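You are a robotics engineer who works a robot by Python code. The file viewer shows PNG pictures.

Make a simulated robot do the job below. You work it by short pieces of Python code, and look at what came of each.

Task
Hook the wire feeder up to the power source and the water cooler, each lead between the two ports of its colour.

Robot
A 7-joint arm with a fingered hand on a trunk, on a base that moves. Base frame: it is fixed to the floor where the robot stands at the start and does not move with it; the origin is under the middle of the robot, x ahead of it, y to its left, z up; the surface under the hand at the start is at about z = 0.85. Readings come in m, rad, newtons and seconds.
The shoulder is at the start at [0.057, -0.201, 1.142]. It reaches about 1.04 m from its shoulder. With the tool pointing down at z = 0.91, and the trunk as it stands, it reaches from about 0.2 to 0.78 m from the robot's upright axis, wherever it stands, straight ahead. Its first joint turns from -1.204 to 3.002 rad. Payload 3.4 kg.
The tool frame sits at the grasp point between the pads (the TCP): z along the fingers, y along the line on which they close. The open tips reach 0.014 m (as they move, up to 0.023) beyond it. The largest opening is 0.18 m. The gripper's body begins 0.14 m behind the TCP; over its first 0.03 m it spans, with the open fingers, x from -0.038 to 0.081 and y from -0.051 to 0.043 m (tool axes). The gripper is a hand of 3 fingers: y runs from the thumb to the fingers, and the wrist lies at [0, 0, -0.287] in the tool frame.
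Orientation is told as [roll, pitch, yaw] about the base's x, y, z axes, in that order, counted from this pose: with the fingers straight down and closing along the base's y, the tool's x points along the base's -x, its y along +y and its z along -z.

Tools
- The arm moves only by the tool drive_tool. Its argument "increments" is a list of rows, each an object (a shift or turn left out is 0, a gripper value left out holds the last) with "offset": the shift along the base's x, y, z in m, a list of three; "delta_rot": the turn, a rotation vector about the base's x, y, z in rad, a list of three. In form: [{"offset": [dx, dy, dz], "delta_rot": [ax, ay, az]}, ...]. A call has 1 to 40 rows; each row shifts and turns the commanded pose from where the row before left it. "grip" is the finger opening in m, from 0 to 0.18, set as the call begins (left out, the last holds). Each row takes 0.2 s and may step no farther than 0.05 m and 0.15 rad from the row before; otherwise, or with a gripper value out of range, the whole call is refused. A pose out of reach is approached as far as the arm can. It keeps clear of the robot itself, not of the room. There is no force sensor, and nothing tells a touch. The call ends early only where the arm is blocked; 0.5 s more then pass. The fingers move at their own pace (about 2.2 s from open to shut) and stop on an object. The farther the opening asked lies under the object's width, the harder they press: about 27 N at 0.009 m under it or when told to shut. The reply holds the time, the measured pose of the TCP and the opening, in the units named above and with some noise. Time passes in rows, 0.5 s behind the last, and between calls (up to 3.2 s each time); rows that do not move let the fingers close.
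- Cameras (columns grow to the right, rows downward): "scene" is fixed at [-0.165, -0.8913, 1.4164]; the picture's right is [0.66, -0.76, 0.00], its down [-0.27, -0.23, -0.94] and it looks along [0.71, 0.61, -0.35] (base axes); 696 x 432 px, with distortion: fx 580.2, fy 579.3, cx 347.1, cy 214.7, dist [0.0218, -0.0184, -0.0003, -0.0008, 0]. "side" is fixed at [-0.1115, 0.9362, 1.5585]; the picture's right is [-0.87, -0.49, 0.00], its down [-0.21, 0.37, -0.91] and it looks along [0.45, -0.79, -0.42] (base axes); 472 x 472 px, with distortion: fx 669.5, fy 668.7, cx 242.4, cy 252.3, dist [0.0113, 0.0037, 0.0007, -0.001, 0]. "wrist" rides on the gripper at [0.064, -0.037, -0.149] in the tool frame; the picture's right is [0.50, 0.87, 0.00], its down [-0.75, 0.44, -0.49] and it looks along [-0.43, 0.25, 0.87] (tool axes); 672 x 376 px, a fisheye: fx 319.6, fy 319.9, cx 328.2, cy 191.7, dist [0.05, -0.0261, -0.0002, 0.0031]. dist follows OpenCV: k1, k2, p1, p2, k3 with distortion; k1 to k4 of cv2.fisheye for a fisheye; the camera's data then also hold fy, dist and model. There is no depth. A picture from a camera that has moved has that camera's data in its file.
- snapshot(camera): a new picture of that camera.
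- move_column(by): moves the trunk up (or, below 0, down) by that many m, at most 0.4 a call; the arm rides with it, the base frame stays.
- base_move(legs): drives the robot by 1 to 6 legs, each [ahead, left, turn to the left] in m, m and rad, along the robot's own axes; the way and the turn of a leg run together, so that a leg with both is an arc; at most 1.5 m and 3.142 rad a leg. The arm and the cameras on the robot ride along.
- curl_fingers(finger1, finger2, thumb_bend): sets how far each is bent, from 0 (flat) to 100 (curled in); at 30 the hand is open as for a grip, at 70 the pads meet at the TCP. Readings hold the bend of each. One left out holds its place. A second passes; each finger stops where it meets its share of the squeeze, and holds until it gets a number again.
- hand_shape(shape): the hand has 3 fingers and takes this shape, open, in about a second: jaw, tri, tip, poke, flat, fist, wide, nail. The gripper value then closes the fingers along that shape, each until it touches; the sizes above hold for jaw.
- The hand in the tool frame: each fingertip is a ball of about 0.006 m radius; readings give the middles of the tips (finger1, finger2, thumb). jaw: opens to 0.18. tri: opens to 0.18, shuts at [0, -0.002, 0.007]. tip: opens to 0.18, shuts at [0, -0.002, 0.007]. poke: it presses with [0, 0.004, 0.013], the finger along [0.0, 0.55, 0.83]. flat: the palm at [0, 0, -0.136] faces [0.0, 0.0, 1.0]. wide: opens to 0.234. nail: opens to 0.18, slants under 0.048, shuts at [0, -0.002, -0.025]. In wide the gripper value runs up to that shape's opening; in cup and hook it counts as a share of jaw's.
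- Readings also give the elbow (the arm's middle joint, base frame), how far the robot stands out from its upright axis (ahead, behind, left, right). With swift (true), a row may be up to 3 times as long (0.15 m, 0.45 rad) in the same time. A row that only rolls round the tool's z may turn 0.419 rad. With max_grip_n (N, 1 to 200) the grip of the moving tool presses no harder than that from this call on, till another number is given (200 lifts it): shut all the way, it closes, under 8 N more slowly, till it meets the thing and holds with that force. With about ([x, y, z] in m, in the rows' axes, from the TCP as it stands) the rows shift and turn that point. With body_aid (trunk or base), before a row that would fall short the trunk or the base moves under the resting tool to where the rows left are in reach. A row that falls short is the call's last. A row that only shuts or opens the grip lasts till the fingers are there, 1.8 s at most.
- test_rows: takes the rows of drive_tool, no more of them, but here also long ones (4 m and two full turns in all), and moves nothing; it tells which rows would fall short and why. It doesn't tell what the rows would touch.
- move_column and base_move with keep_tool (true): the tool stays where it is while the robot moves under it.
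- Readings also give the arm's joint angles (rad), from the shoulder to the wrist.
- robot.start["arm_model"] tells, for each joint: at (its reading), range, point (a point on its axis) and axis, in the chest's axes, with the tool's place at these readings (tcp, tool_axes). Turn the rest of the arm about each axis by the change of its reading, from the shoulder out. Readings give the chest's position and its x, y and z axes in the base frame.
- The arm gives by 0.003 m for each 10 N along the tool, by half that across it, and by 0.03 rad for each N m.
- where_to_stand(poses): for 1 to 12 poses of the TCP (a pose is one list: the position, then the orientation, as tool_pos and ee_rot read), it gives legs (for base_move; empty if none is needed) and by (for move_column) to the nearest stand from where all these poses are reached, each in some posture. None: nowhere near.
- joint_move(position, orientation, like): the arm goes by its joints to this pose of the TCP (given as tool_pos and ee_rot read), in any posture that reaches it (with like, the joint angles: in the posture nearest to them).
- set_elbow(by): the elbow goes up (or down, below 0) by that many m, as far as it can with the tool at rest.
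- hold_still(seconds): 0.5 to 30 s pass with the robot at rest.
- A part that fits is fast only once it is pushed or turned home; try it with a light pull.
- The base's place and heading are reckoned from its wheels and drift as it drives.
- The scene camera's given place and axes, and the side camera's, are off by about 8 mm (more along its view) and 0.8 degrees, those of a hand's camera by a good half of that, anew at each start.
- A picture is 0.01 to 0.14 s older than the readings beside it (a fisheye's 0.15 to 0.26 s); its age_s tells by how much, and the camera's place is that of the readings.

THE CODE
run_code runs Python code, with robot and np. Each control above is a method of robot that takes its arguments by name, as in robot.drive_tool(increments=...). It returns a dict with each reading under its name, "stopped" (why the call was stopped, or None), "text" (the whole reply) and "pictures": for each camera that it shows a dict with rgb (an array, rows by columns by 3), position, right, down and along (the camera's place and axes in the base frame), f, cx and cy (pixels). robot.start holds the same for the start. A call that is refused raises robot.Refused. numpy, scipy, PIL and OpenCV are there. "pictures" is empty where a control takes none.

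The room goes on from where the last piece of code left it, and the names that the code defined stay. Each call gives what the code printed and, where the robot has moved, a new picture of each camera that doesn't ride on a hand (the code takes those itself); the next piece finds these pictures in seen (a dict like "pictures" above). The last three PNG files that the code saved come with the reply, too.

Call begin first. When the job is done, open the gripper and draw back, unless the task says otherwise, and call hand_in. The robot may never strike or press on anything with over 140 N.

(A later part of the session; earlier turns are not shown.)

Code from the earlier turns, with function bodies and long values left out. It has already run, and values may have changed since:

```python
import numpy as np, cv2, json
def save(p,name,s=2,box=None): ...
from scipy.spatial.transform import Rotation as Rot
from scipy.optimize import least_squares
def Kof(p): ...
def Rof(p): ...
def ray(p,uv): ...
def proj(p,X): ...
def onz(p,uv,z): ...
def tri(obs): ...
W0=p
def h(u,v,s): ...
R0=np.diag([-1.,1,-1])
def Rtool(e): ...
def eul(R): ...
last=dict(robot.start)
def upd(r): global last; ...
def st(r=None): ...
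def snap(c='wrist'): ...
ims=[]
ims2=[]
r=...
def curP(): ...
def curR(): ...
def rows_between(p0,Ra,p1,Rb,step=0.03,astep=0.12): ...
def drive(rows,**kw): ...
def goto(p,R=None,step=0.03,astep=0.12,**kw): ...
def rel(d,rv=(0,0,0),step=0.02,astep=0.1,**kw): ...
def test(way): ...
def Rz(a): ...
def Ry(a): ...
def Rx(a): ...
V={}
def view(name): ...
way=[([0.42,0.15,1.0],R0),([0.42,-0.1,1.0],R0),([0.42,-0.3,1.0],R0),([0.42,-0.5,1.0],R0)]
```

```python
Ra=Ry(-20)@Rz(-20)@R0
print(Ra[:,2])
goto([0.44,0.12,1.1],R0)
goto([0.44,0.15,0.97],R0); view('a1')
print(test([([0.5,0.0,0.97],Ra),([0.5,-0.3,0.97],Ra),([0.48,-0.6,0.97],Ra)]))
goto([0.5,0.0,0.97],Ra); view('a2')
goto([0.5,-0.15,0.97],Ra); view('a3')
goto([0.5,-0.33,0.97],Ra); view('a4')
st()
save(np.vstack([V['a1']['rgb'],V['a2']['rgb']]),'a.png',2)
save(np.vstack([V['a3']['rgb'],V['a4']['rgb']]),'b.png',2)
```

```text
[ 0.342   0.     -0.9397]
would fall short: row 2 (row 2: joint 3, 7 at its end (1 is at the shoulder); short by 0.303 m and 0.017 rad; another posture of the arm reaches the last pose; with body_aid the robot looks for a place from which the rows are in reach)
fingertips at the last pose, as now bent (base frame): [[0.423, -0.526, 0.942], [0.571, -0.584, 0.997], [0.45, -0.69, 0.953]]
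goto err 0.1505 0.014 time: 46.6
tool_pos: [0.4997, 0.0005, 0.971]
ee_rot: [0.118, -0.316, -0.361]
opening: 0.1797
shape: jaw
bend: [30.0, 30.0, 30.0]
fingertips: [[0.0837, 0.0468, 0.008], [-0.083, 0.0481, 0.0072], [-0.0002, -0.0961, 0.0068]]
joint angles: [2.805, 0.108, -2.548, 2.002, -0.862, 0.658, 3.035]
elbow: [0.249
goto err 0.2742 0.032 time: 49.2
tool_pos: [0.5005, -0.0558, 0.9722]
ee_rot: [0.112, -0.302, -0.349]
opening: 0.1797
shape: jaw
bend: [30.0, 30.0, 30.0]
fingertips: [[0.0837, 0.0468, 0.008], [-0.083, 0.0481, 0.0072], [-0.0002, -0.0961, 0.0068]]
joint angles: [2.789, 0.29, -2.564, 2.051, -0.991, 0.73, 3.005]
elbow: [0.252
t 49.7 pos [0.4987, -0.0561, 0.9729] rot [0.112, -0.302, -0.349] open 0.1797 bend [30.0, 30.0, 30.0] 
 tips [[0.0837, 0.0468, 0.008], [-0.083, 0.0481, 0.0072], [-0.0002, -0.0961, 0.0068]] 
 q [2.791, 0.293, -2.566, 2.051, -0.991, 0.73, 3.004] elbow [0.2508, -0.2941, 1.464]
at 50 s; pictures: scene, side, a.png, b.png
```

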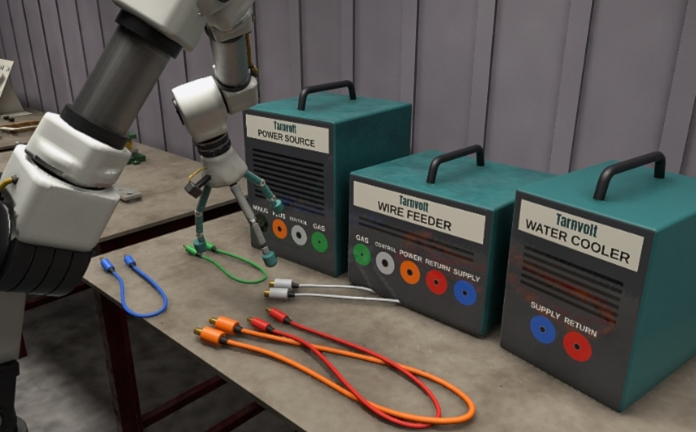

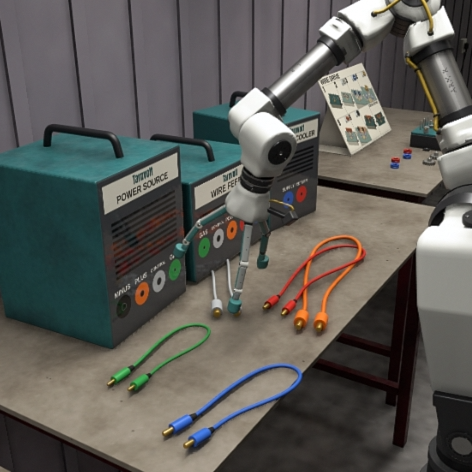

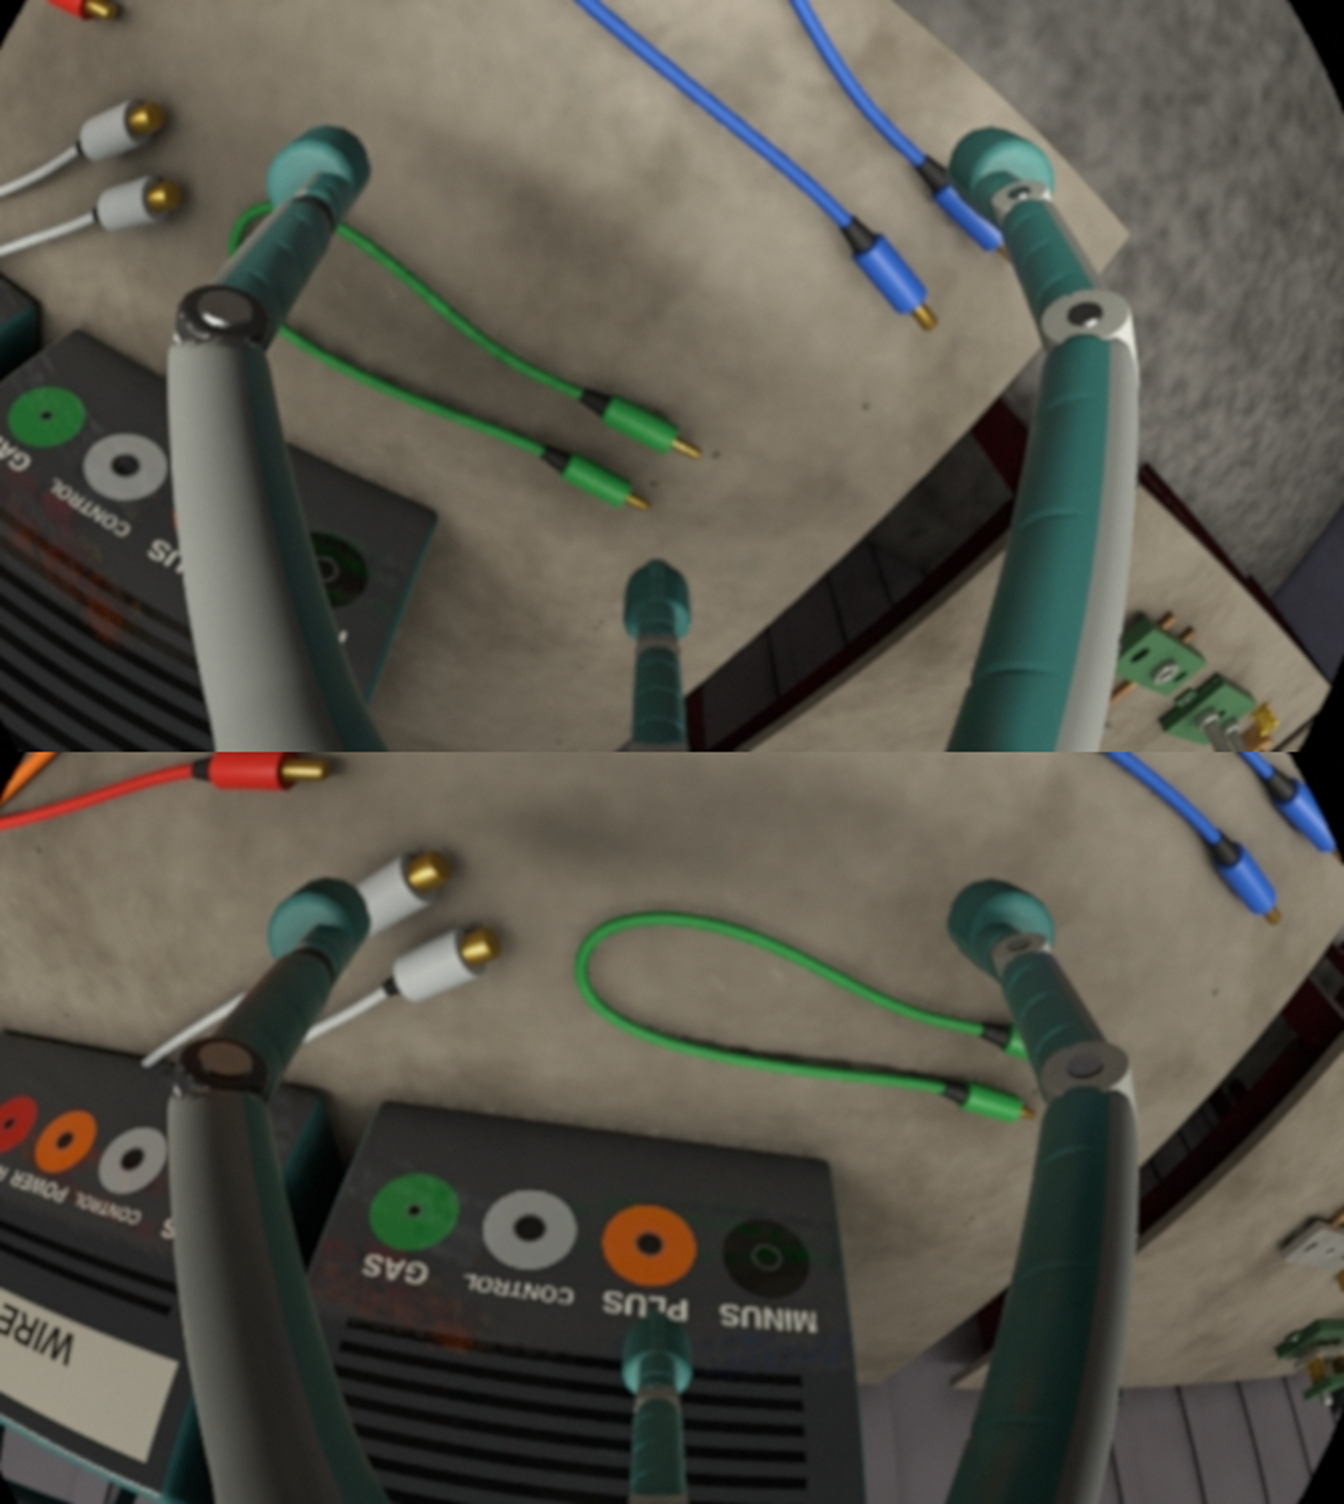

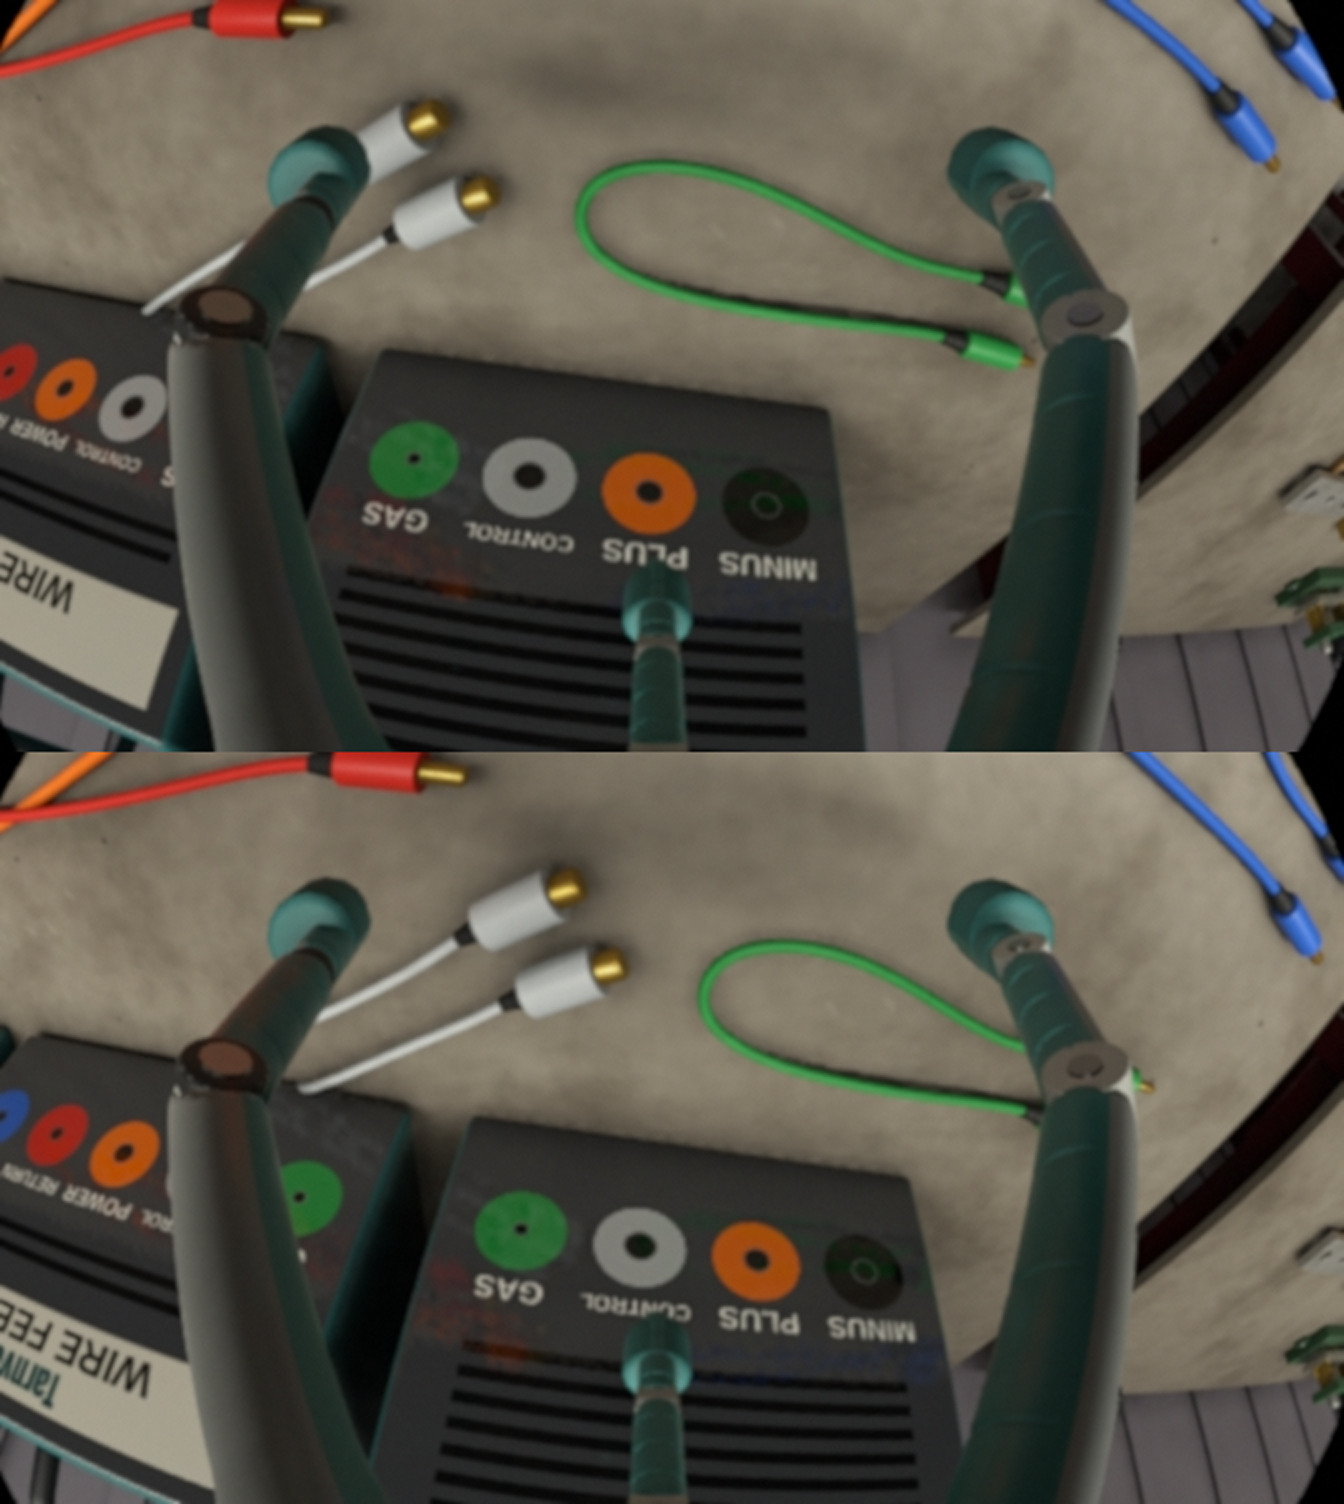

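```python
class Short(Exception): pass
def goto(p,R=None,step=0.03,astep=0.12,check=True,**kw):
    R=curR() if R is None else R
    p=np.array(p,float)
    if check:
        t=test([(p,R)])
        if not t.startswith('every'): raise Short(t)
    r=drive(rows_between(curP(),curR(),p,R,step,astep),**kw)
    e=np.linalg.norm(curP()-p); ea=np.linalg.norm(Rot.from_matrix(R@curR().T).as_rotvec())
    if e>0.004 or ea>0.03: print('goto err',round(e,4),round(ea,3),r['stopped'])
    if e>0.02 or ea>0.1: raise Short(r['text'])
    return r
Rb=Ry(-20)@Rz(30)@R0
goto([0.48,-0.06,0.98],Rb); view('b1'); st()
goto([0.48,-0.22,0.98],Rb); view('b2')
goto([0.48,-0.38,0.98],Rb); view('b3'); st()
goto([0.46,-0.58,0.98],Rb); view('b4'); st()
save(np.vstack([V['b1']['rgb'],V['b2']['rgb']]),'a.png',2)
save(np.vstack([V['b3']['rgb'],V['b4']['rgb']]),'b.png',2)
```

```text
t 53.0 pos [0.4814, -0.0589, 0.9804] rot [-0.178, -0.308, 0.552] open 0.1797 bend [30.0, 30.0, 30.0] 
 tips [[0.0837, 0.0468, 0.008], [-0.083, 0.0481, 0.0072], [-0.0002, -0.0961, 0.0068]] 
 q [2.529, 0.55, -2.149, 2.096, -1.349, 1.11, 2.421] elbow [0.2986, -0.3785, 1.3837]
t 57.6 pos [0.4831, -0.3811, 0.9801] rot [-0.182, -0.298, 0.548] open 0.1797 bend [30.0, 30.0, 30.0] 
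 tips [[0.0837, 0.0468, 0.008], [-0.083, 0.0481, 0.0072], [-0.0002, -0.0961, 0.0068]] 
 q [2.484, 1.499, -2.058, 2.047, -1.574, 1.52, 1.588] elbow [0.1041, -0.584, 1.1738]
t 60.8 pos [0.4594, -0.5797, 0.9815] rot [-0.182, -0.298, 0.548] open 0.1797 bend [30.0, 30.0, 30.0] 
 tips [[0.0837, 0.0468, 0.008], [-0.083, 0.0481, 0.0072], [-0.0002, -0.0961, 0.0068]] 
 q [2.51, 1.758, -1.932, 1.691, -1.653, 1.672, 0.993] elbow [0.0371, -0.5856, 1.1016]
at 61 s; pictures: scene, side, a.png, b.png
```

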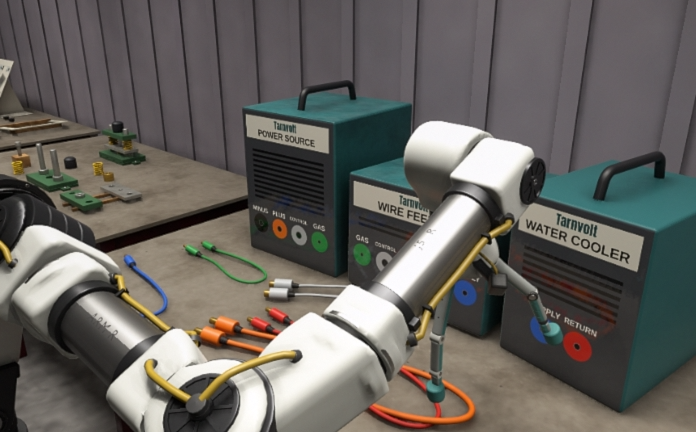

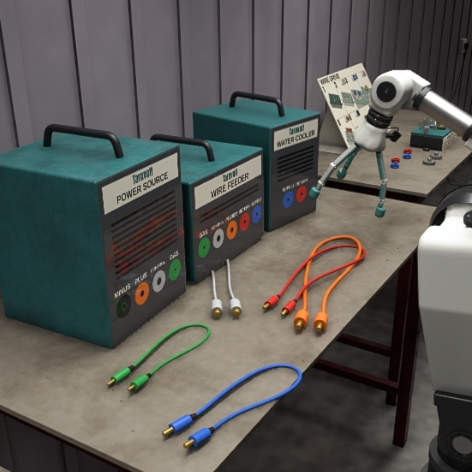

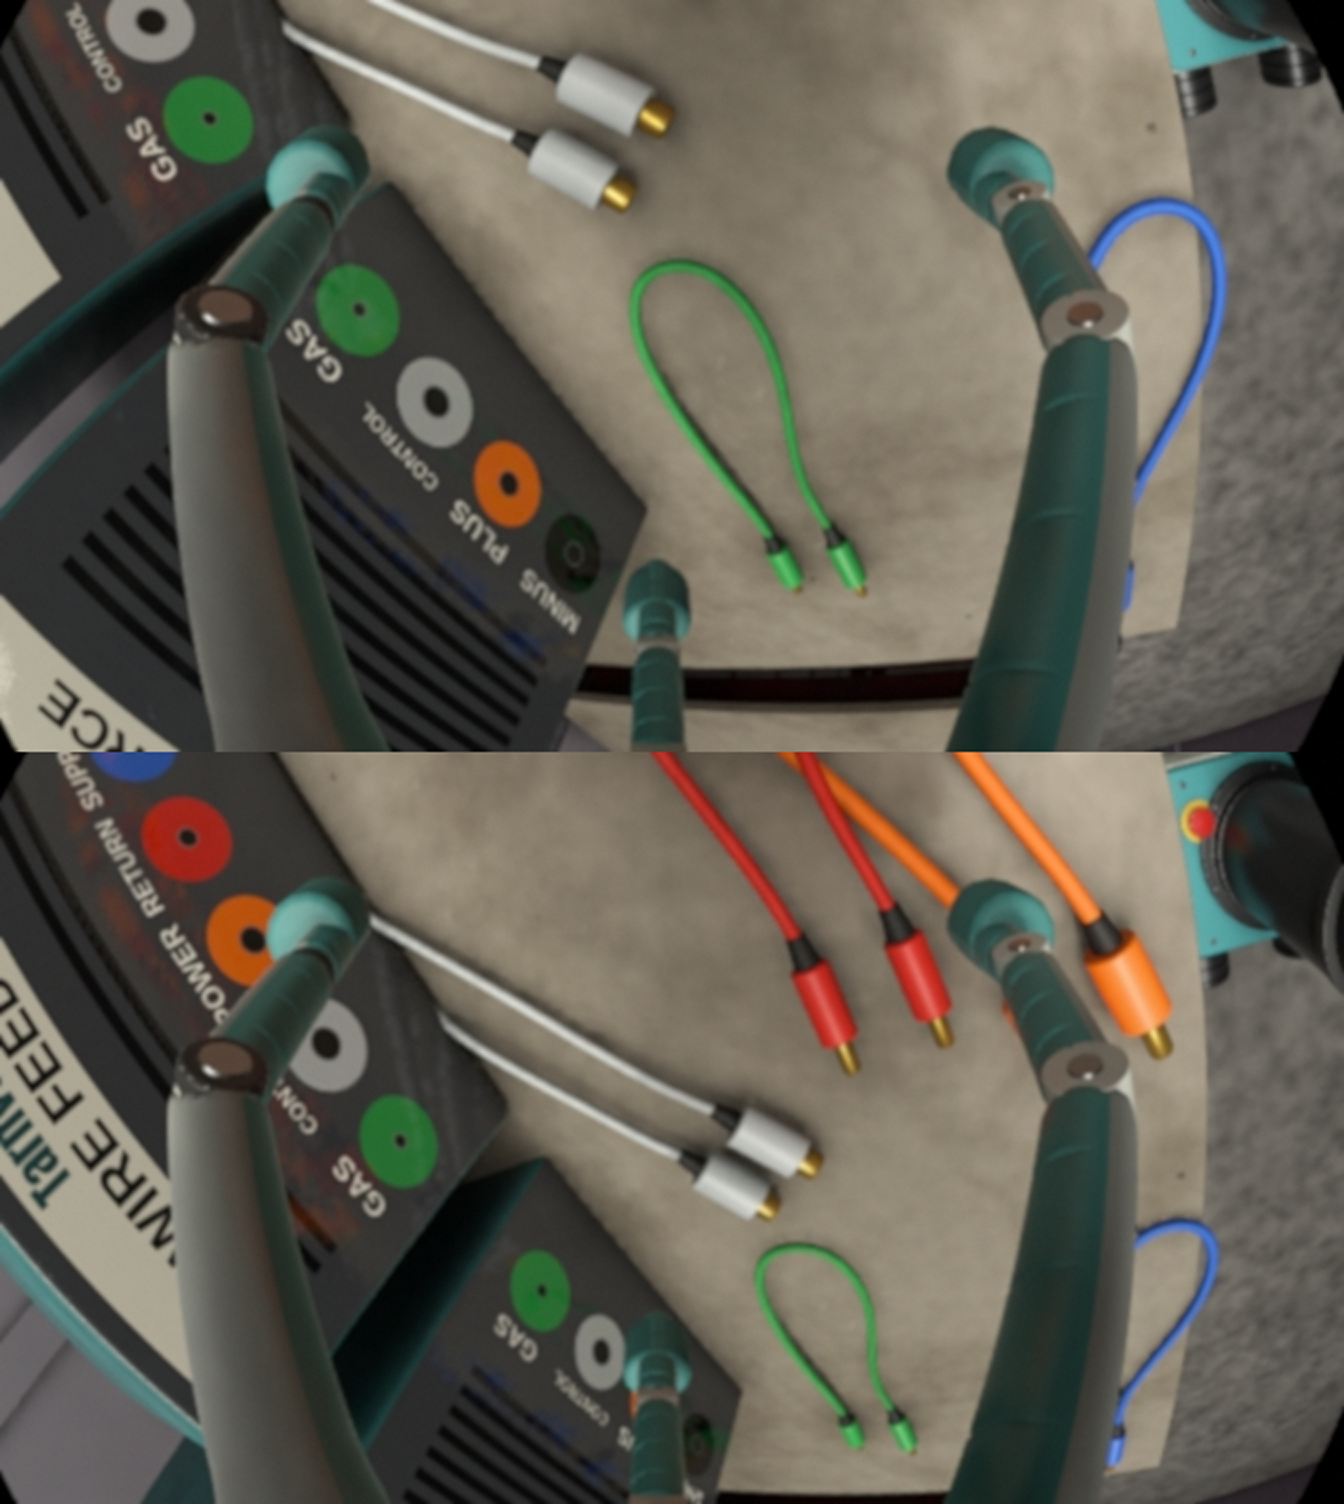

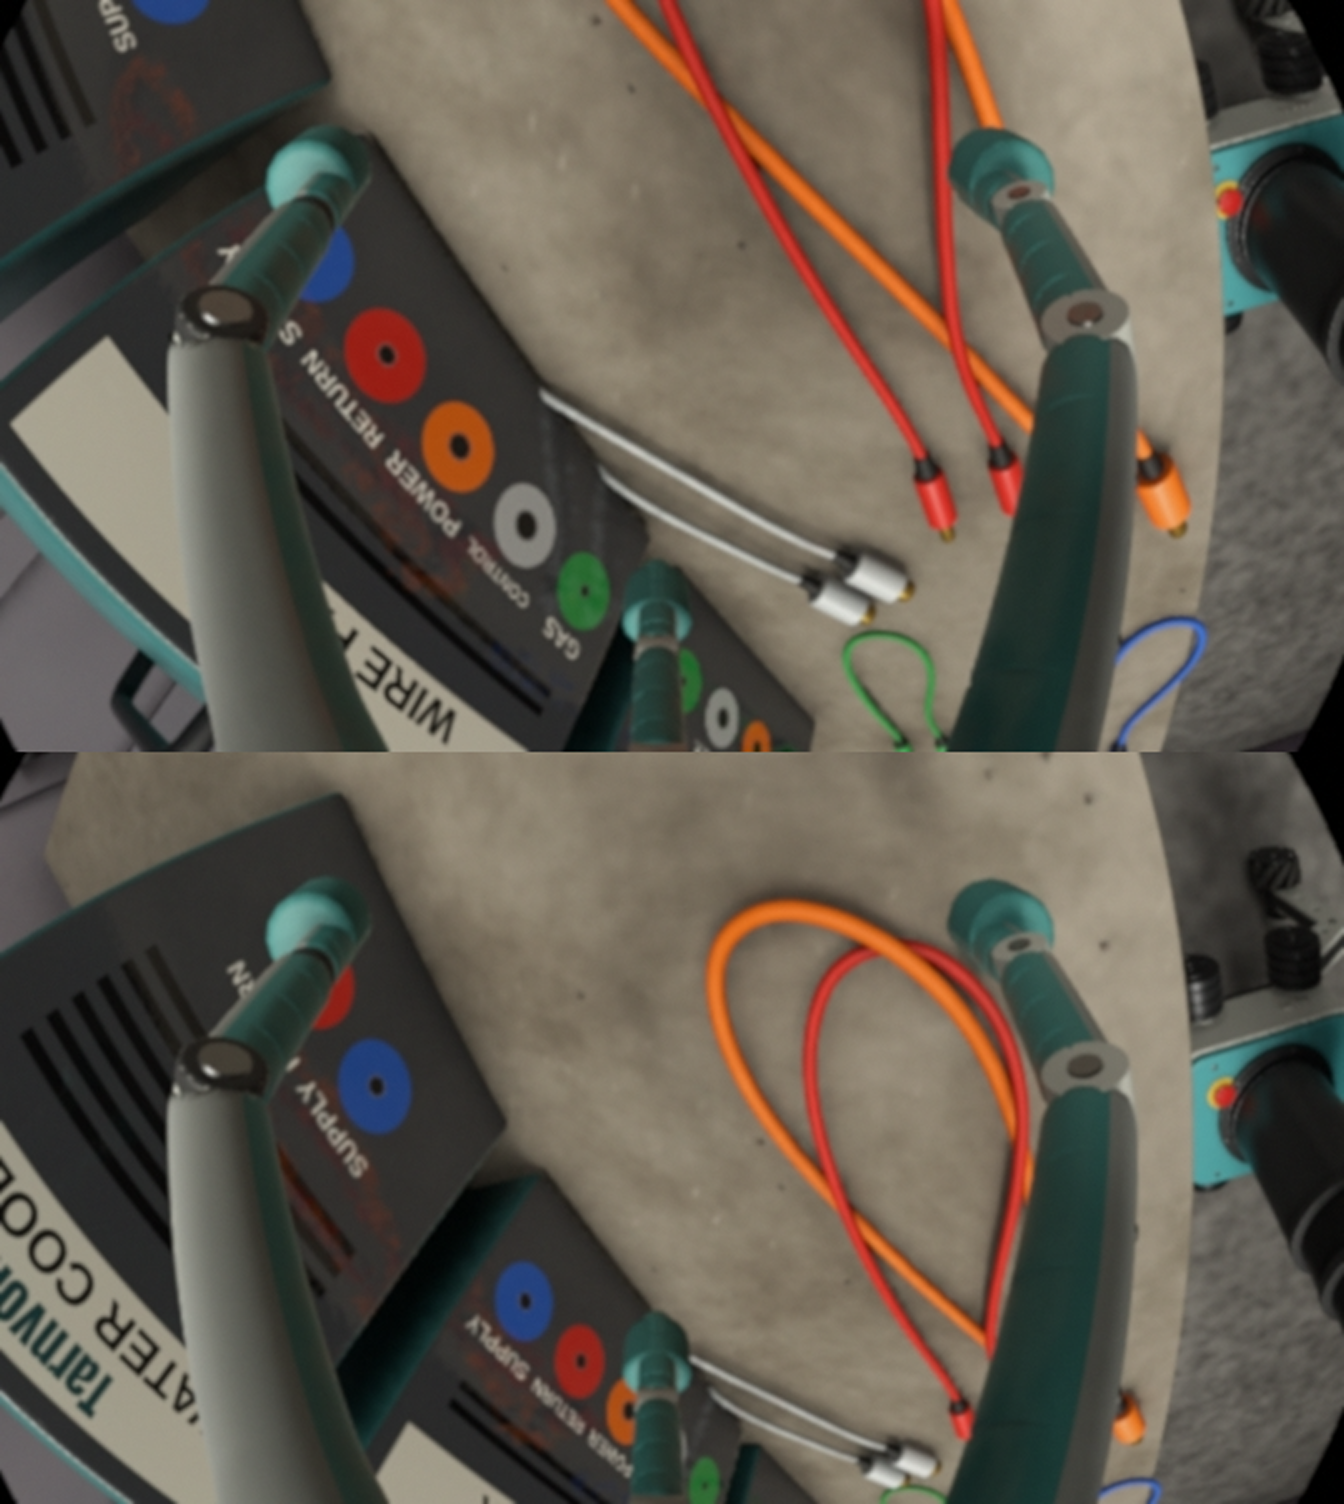

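```python
Rc=Ry(-45)@Rz(150)@R0
print(test([([0.44,-0.58,1.0],Ry(-20)@Rz(90)@R0),([0.48,-0.62,0.98],Rc),([0.5,-0.4,0.98],Rc),([0.52,-0.2,0.98],Rc),([0.52,0.0,0.98],Rc)]))
goto([0.44,-0.58,1.0],Ry(-20)@Rz(90)@R0); view('c0'); st()
goto([0.48,-0.62,0.98],Rc); view('c1'); st()
goto([0.5,-0.42,0.98],Rc); view('c2'); st()
goto([0.52,-0.25,0.98],Rc); view('c3'); st()
goto([0.52,-0.04,0.98],Rc); view('c4'); st()
save(np.vstack([V['c1']['rgb'],V['c2']['rgb']]),'a.png',2)
save(np.vstack([V['c3']['rgb'],V['c4']['rgb']]),'b.png',2)
```

```text
every row is in reach
fingertips at the last pose, as now bent (base frame): [[0.561, -0.082, 1.008], [0.457, 0.002, 0.906], [0.559, 0.085, 1.009]]
t 63.6 pos [0.4391, -0.5775, 1.0003] rot [-0.349, -0.003, 1.573] open 0.1797 bend [30.0, 30.0, 30.0] 
 tips [[0.0837, 0.0468, 0.008], [-0.083, 0.0481, 0.0072], [-0.0002, -0.0961, 0.0068]] 
 q [2.519, 1.78, -1.857, 1.71, -1.642, 1.754, -0.065] elbow [0.0305, -0.5823, 1.0938]
t 66.6 pos [0.4814, -0.6199, 0.9818] rot [-0.466, 0.658, 2.457] open 0.1797 bend [30.0, 30.0, 30.0] 
 tips [[0.0837, 0.0468, 0.008], [-0.083, 0.0481, 0.0072], [-0.0002, -0.0961, 0.0068]] 
 q [2.569, 2.053, -1.923, 1.766, -1.669, 1.306, -1.316] elbow [-0.032, -0.5546, 1.0135]
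t 69.1 pos [0.4995, -0.4181, 0.9775] rot [-0.466, 0.658, 2.457] open 0.1797 bend [30.0, 30.0, 30.0] 
 tips [[0.0837, 0.0468, 0.008], [-0.083, 0.0481, 0.0072], [-0.0002, -0.0961, 0.0068]] 
 q [2.571, 1.911, -2.075, 2.246, -1.869, 1.267, -0.66] elbow [0.0021, -0.5738, 1.0534]
t 71.6 pos [0.5192, -0.2532, 0.9793] rot [-0.463, 0.666, 2.456] open 0.1797 bend [30.0, 30.0, 30.0] 
 tips [[0.0837, 0.0468, 0.008], [-0.083, 0.0481, 0.0072], [-0.0002, -0.0961, 0.0068]] 
 q [2.395, 1.318, -2.058, 2.431, -2.039, 1.236, 0.148] elbow [0.1607, -0.565, 1.217]
t 74.3 pos [0.5214, -0.0405, 0.9829] rot [-0.463, 0.654, 2.455] open 0.1797 bend [30.0, 30.0, 30.0] 
 tips [[0.0837, 0.0468, 0.008], [-0.083, 0.0481, 0.0072], [-0.0002, -0.0961, 0.0068]] 
 q [2.258, 0.52, -1.848, 2.288, -1.97, 1.417, 0.782] elbow [0.3546, -0.3658, 1.3247]
at 74 s; pictures: scene, side, a.png, b.png
```

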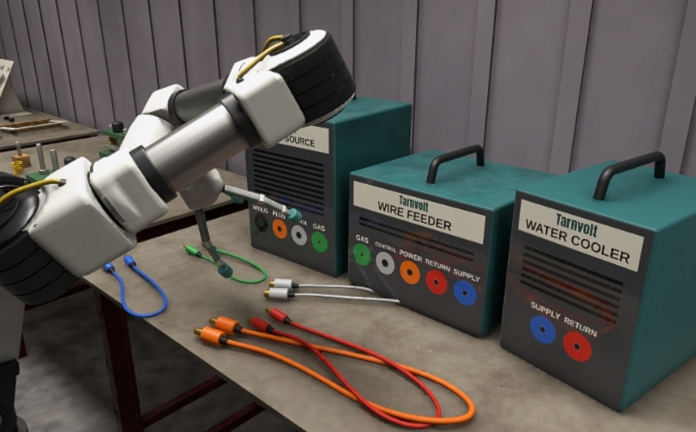

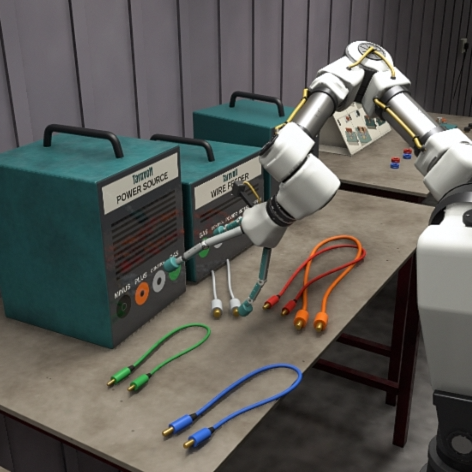

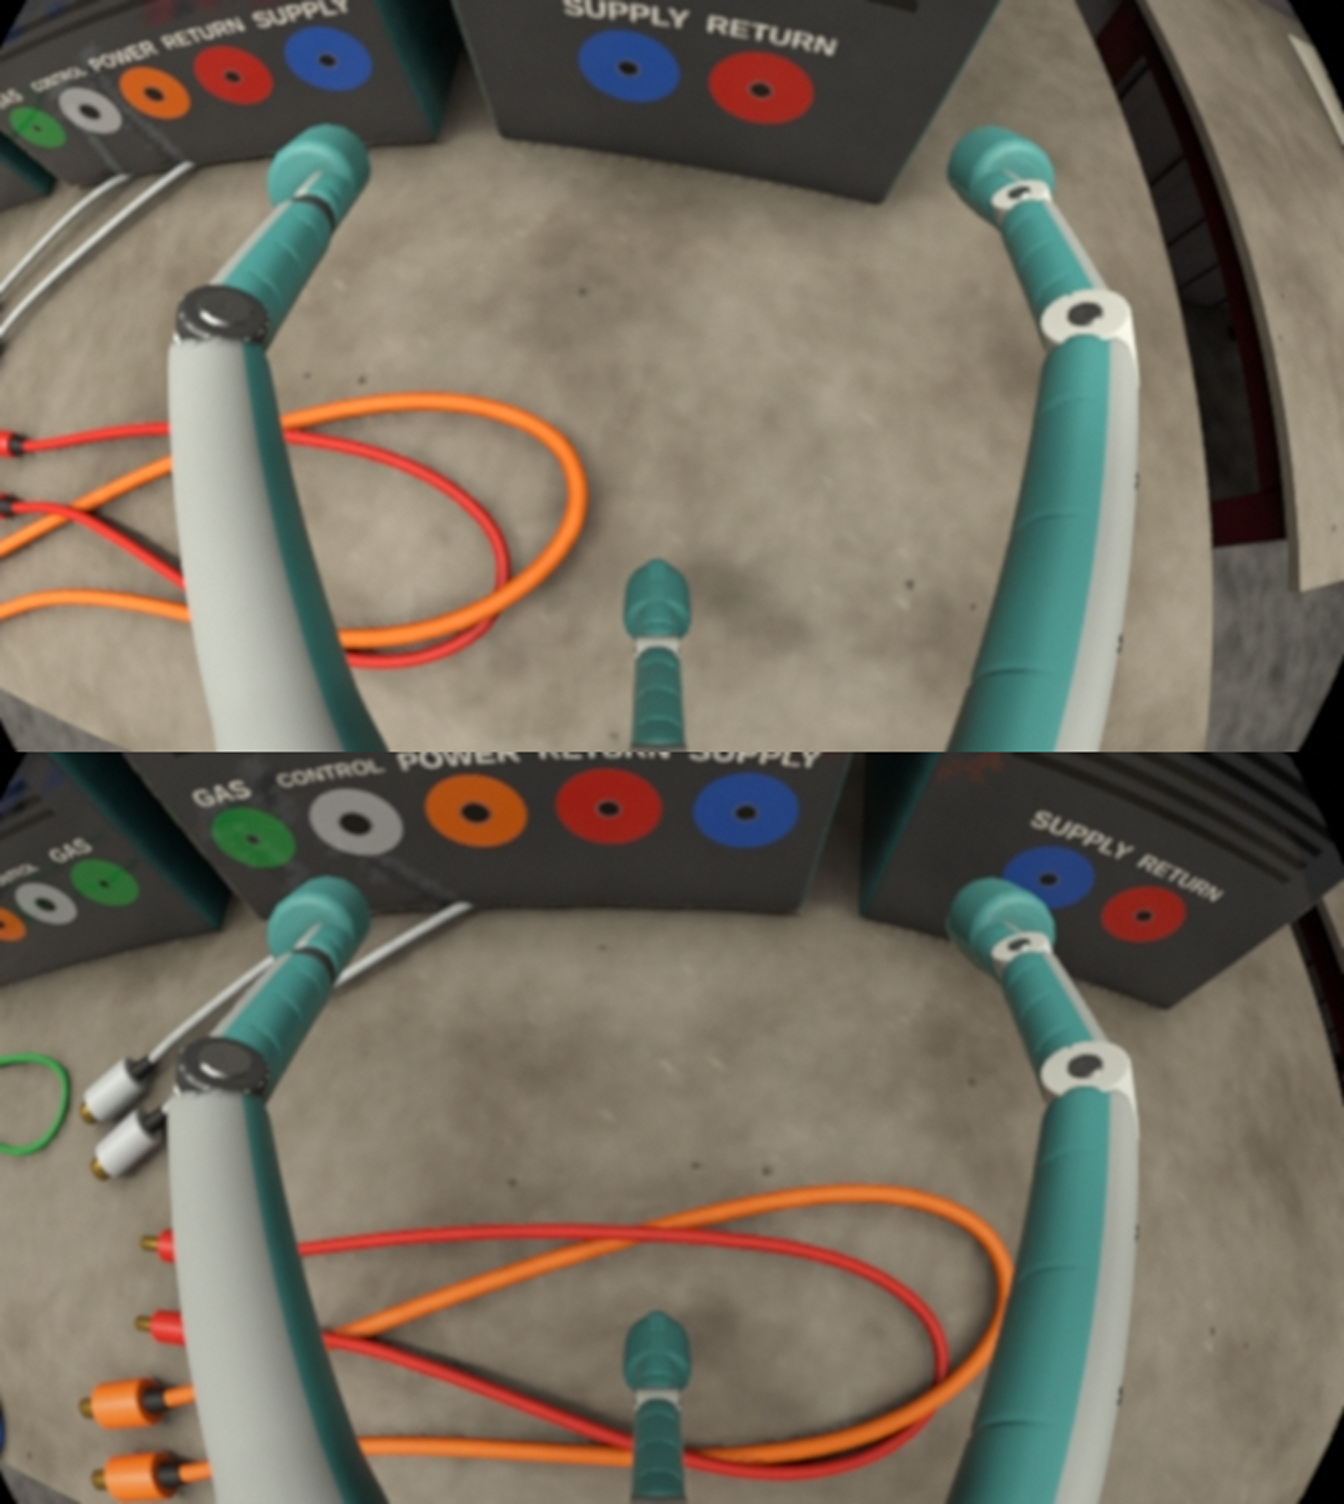

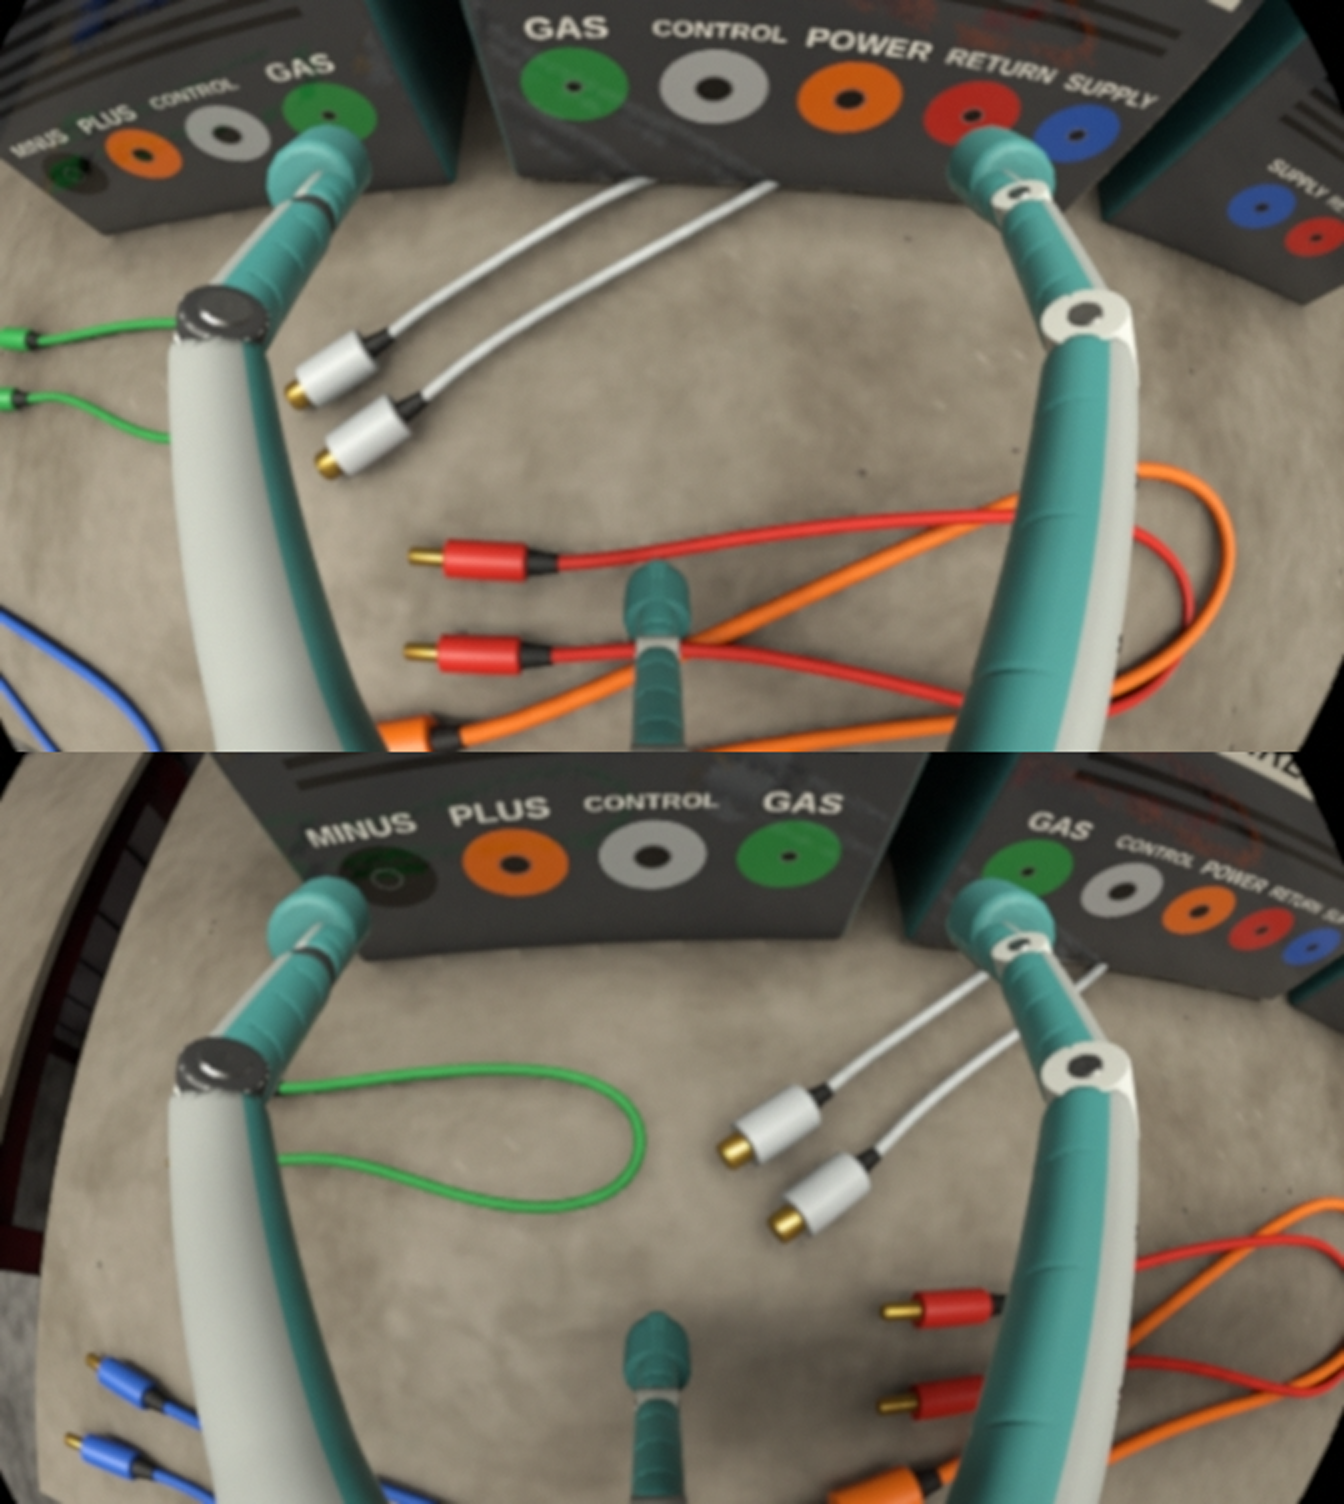

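```python
from scipy import ndimage as ndi
P0={'ps_plus':[0.6426,0.0155,0.9282],'ps_ctl':[0.6444,-0.0436,0.9283],'ps_gas':[0.6464,-0.1025,0.9288],'wf_gas':[0.6482,-0.2186,0.9329],'wf_ctl':[0.6465,-0.279,0.933],'wf_pow':[0.6446,-0.3379,0.9324],'wf_ret':[0.6432,-0.3964,0.9321],'wf_sup':[0.6415,-0.4565,0.932],'wc_sup':[0.6242,-0.6063,0.9291],'wc_ret':[0.6122,-0.6642,0.9286]}
P0={k:np.array(v) for k,v in P0.items()}
YAW={'ps':2.0,'wf':-1.6,'wc':-11.7}
def rect(p,c,ex,ey,w,hh,res):
    xs=np.arange(-w/2,w/2+1e-9,res); ys=np.arange(-hh/2,hh/2+1e-9,res)
    X=np.array(c)+xs[None,:,None]*np.array(ex)+ys[:,None,None]*np.array(ey)
    uv=proj(p,X.reshape(-1,3)).reshape(len(ys),len(xs),2).astype(np.float32)
    return cv2.remap(np.ascontiguousarray(p['rgb']),uv[...,0],uv[...,1],cv2.INTER_CUBIC),X
def face_axes(k):
    n=Rz(YAW[k[:2]])@[1,0,0]; return np.cross(n,[0,0,1.]),np.array([0,0,-1.])
def colmask(im,k):
    f=im.astype(float); r,g,b=f[...,0],f[...,1],f[...,2]
    c=k[3:]
    if c=='gas': return g-np.maximum(r,b)*0.5-np.minimum(r,b)*0.5
    if c in('plus','pow','ret'): return r-b
    if c=='sup': return b-r
    return f.min(2)-55
def detect(p,k,c,dbg=None):
    ex,ey=face_axes(k); res=0.0004
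    uv=proj(p,c); H,Wd=p['rgb'].shape[:2]
    if not(8<uv[0]<Wd-8 and 8<uv[1]<H-8): return None
    im,X=rect(p,c,ex,ey,0.085,0.085,res)
    m=colmask(im,k); n=m.shape[0]//2
    thr=0.5*np.percentile(m[n-50:n+50,n-50:n+50],75)
    if thr<12: return None
    lab,nl=ndi.label(m>thr)
    cnt=np.bincount(lab[n-40:n+40,n-40:n+40].ravel(),minlength=nl+1);cnt[0]=0
    M=lab==cnt.argmax(); F=ndi.binary_fill_holes(M)
    cs=max(cv2.findContours(F.astype(np.uint8),cv2.RETR_EXTERNAL,cv2.CHAIN_APPROX_NONE)[0],key=len)
    if len(cs)<50: return None
    (ecx,ecy),(a,b),ang=cv2.fitEllipse(cs)
    fill=F.sum()/(np.pi*a*b/4)
    hole=F&~M
    if hole.sum()<10: return None
    l2,n2=ndi.label(hole); c2=np.bincount(l2.ravel());c2[0]=0; hole=l2==c2.argmax()
    hy,hx=ndi.center_of_mass(hole)
    ok=abs(a/b-1)<0.13 and np.hypot(hx-ecx,hy-ecy)<2.5 and 0.040<np.sqrt(a*b)*res<0.056
    if dbg is not None: dbg.append((im,ok))
    if not ok: return None
    x=(hx+ecx)/2;y=(hy+ecy)/2
    Xc=X[0,0]+ex*x*res+ey*y*res
    return proj(p,Xc),np.sqrt(a*b)*res,2*np.sqrt(hole.sum()/np.pi)*res
V['w0']=dict(W0,tp=np.array(robot.start['tool_pos']),tR=Rtool(robot.start['ee_rot']))
OBS=[]
for vn,p in V.items():
    s=''
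    for k,c in P0.items():
        d=detect(p,k,c)
        if d: OBS.append((vn,k,d[0])); s+=f' {k}({d[1]*1000:.0f},{d[2]*1000:.1f})'
    print(vn,s)
def corr(p,m):
    q=dict(p); R=Rof(p); q['position']=p['position']+R@m[:3]; R2=R@Rot.from_rotvec(m[3:6]).as_matrix()
    q['right'],q['down'],q['along']=R2.T; return q
keys=list(P0); vns=sorted(set(o[0] for o in OBS))
def resid(x,sp=0.0007,sr=0.002):
    m=x[:6]; P=x[6:6+3*len(keys)].reshape(-1,3); dv=x[6+3*len(keys):].reshape(-1,6)
    C={v:corr(V[v],m+dv[i]) for i,v in enumerate(vns)}
    r=[(proj(C[v],P[keys.index(k)])-uv)/0.25 for v,k,uv in OBS]
    return np.r_[np.concatenate(r),m[:3]/0.005,m[3:]/0.008,(dv[:,:3]/sp).ravel(),(dv[:,3:]/sr).ravel()]
x0=np.r_[np.zeros(6),np.concatenate([P0[k] for k in keys]),np.zeros(6*len(vns))]
sol=least_squares(resid,x0,x_scale=0.001,loss='soft_l1')
MOUNT=sol.x[:6]; PORT={k:sol.x[6+3*i:9+3*i] for i,k in enumerate(keys)}
cov=np.linalg.inv(sol.jac.T@sol.jac); sd=np.sqrt(np.diag(cov))
print('mount',MOUNT,sd[:6]); print('rms px',np.sqrt(np.mean(sol.fun[:2*len(OBS)]**2))*0.25)
for i,k in enumerate(keys): print(k,PORT[k],sd[6+3*i:9+3*i])
for v,d in zip(vns,sol.x[6+3*len(keys):].reshape(-1,6)): print(v,d*1000)
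```

```text
a1  ps_ctl(45,16.2) ps_gas(45,6.3)
a2  ps_plus(45,13.1) ps_ctl(44,16.1) ps_gas(44,7.1) wf_pow(46,11.9)
a3  ps_plus(45,13.1) ps_ctl(44,16.1) ps_gas(44,7.2) wf_pow(46,11.8)
a4  ps_plus(44,12.9) ps_ctl(44,15.9) ps_gas(44,6.9) wf_pow(45,11.7) wf_ret(45,7.2)
b1  ps_plus(45,12.8) ps_ctl(44,15.9) ps_gas(44,7.2) wf_gas(45,7.3)
b2  ps_ctl(44,15.8) ps_gas(44,5.1) wf_gas(45,7.4) wf_ret(45,9.8)
b3  ps_ctl(44,15.8) wf_gas(45,5.7) wf_ctl(45,16.2) wf_pow(45,13.0) wf_ret(45,9.6)
b4  wf_ret(45,8.0) wf_sup(44,9.6) wc_sup(44,10.1)
c0 
c1  wf_ctl(45,14.7) wf_pow(45,11.0) wf_ret(44,8.2) wf_sup(44,9.8) wc_sup(43,9.9) wc_ret(43,9.3)
c2  ps_ctl(44,15.3) wf_gas(44,6.3) wf_ctl(44,16.0) wf_pow(44,12.9) wf_ret(44,9.6) wf_sup(44,10.1) wc_ret(44,8.6)
c3  ps_plus(44,11.4) ps_ctl(44,15.4) wf_gas(44,7.3) wf_ctl(44,15.5) wf_pow(44,13.0) wc_sup(44,8.4)
c4  ps_plus(44,12.6) ps_ctl(43,15.4) ps_gas(43,6.8) wf_ctl(44,15.7) wf_pow(45,10.9) wf_ret(45,4.8) wf_sup(44,2.9)
w0  ps_plus(46,9.6) ps_ctl(44,16.7) wf_pow(47,9.3) wf_sup(46,3.1)
mount [-0.0003  0.002  -0.0054 -0.0009  0.0024 -0.0043] [0.0005 0.0011 0.0026 0.002  0.0012 0.0017]
rms px 0.034409481084254644
ps_plus [0.6487 0.0209 0.924 ] [0.0013 0.0005 0.0023]
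ps_ctl [ 0.6511 -0.039   0.924 ] [0.0013 0.0004 0.0023]
ps_gas [ 0.6535 -0.099   0.9239] [0.0013 0.0005 0.0023]
wf_gas [ 0.6545 -0.2168  0.9295] [0.0014 0.0005 0.0023]
wf_ctl [ 0.6529 -0.2769  0.9296] [0.0014 0.0006 0.0023]
wf_pow [ 0.6515 -0.3368  0.9296] [0.0014 0.0006 0.0023]
wf_ret [ 0.65   -0.3967  0.9297] [0.0015 0.0006 0.0023]
wf_sup [ 0.6486 -0.4566  0.9296] [0.0015 0.0006 0.0023]
wc_sup [ 0.6323 -0.6062  0.9243] [0.0018 0.0007 0.0024]
wc_ret [ 0.621  -0.6651  0.9237] [0.0019 0.0009 0.0025]
a1 [-0.0554  0.0763 -0.0886 -0.2141 -0.3018 -0.0619]
a2 [-0.2561 -0.1496  0.2746  0.3128  0.1849  0.8045]
a3 [-0.1364 -0.1299  0.0936  0.2695 -0.022   0.6297]
a4 [ 0.0422 -0.3863 -0.1433  0.7849  0.1033  0.705 ]
b1 [-0.0539  0.0923 -0.2664 -0.3982 -0.366   0.0884]
b2 [ 0.1783  0.1641 -0.3621  0.0316  0.4995 -1.664 ]
b3 [ 0.003   0.1464  0.2611  0.2389  0.1739 -0.7151]
b4 [ 0.0012 -0.2013  0.0741  0.5546 -0.0674  0.4005]
c1 [-0.2837  0.2224  0.0011 -0.4986 -0.2345 -1.5039]
c2 [ 0.3332 -0.1415 -0.5481  0.8778 -0.0958  0.4457]
c3 [-0.226  -0.3272  0.8298  0.0816  0.7461 -0.1698]
c4 [ 0.1879  0.1042  0.3273 -0.5001 -0.504   1.8645]
w0 [ 0.2716  0.6894 -0.3901 -2.1914  0.0641 -1.3926]
at 74 s; pictures: none, as the robot has not moved
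```

```python
def cam(v): return corr(V[v],MOUNT)
goto([0.44,-0.25,1.05],Ry(-30)@Rz(150)@R0)
Rd=Ry(-75)@Rz(150)@R0
print(test([([0.50,-0.33,0.97],Rd)]))
goto([0.50,-0.33,0.97],Rd); view('d1'); st()
goto([0.44,-0.33,1.2],Ry(-45)@Rz(150)@R0); st()
goto([0.6,-0.33,1.27],Ry(-30)@Rz(150)@R0); view('d2'); st()
goto([0.74,-0.33,1.25],Ry(-20)@Rz(150)@R0); view('d3'); st()
save(V['d1'],'a.png',2)
save(np.vstack([V['d2']['rgb'],V['d3']['rgb']]),'b.png',2)
```

```text
would fall short: row 1 (row 1: joint 4 at its end (1 is at the shoulder); short by 0.086 m and 0.524 rad; the last pose is in reach with the trunk moved by 0.05 m; with body_aid the robot looks for a place from which the rows are in reach)
fingertips at the last pose, as now bent (base frame): [[0.521, -0.414, 1.013], [0.482, -0.33, 0.873], [0.52, -0.247, 1.013]]
Traceback (most recent call last):
  File "code10", line 6, in <module>
    goto([0.50,-0.33,0.97],Rd); view('d1'); st()
    ~~~~^^^^^^^^^^^^^^^^^^^^^^
  File "code7", line 8, in goto
    if not t.startswith('every'): raise Short(t)
                                  ^^^^^^^^^^^^^^
Short: would fall short: row 1 (row 1: joint 4 at its end (1 is at the shoulder); short by 0.086 m and 0.524 rad; the last pose is in reach with the trunk moved by 0.05 m; with body_aid the robot looks for a place from which the rows are in reach)
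fingertips at the last pose, as now bent (base frame): [[0.521, -0.414, 1.013], [0.482, -0.33, 0.873], [0.52, -0.247, 1.013]]
at 77 s; pictures: scene, side
```

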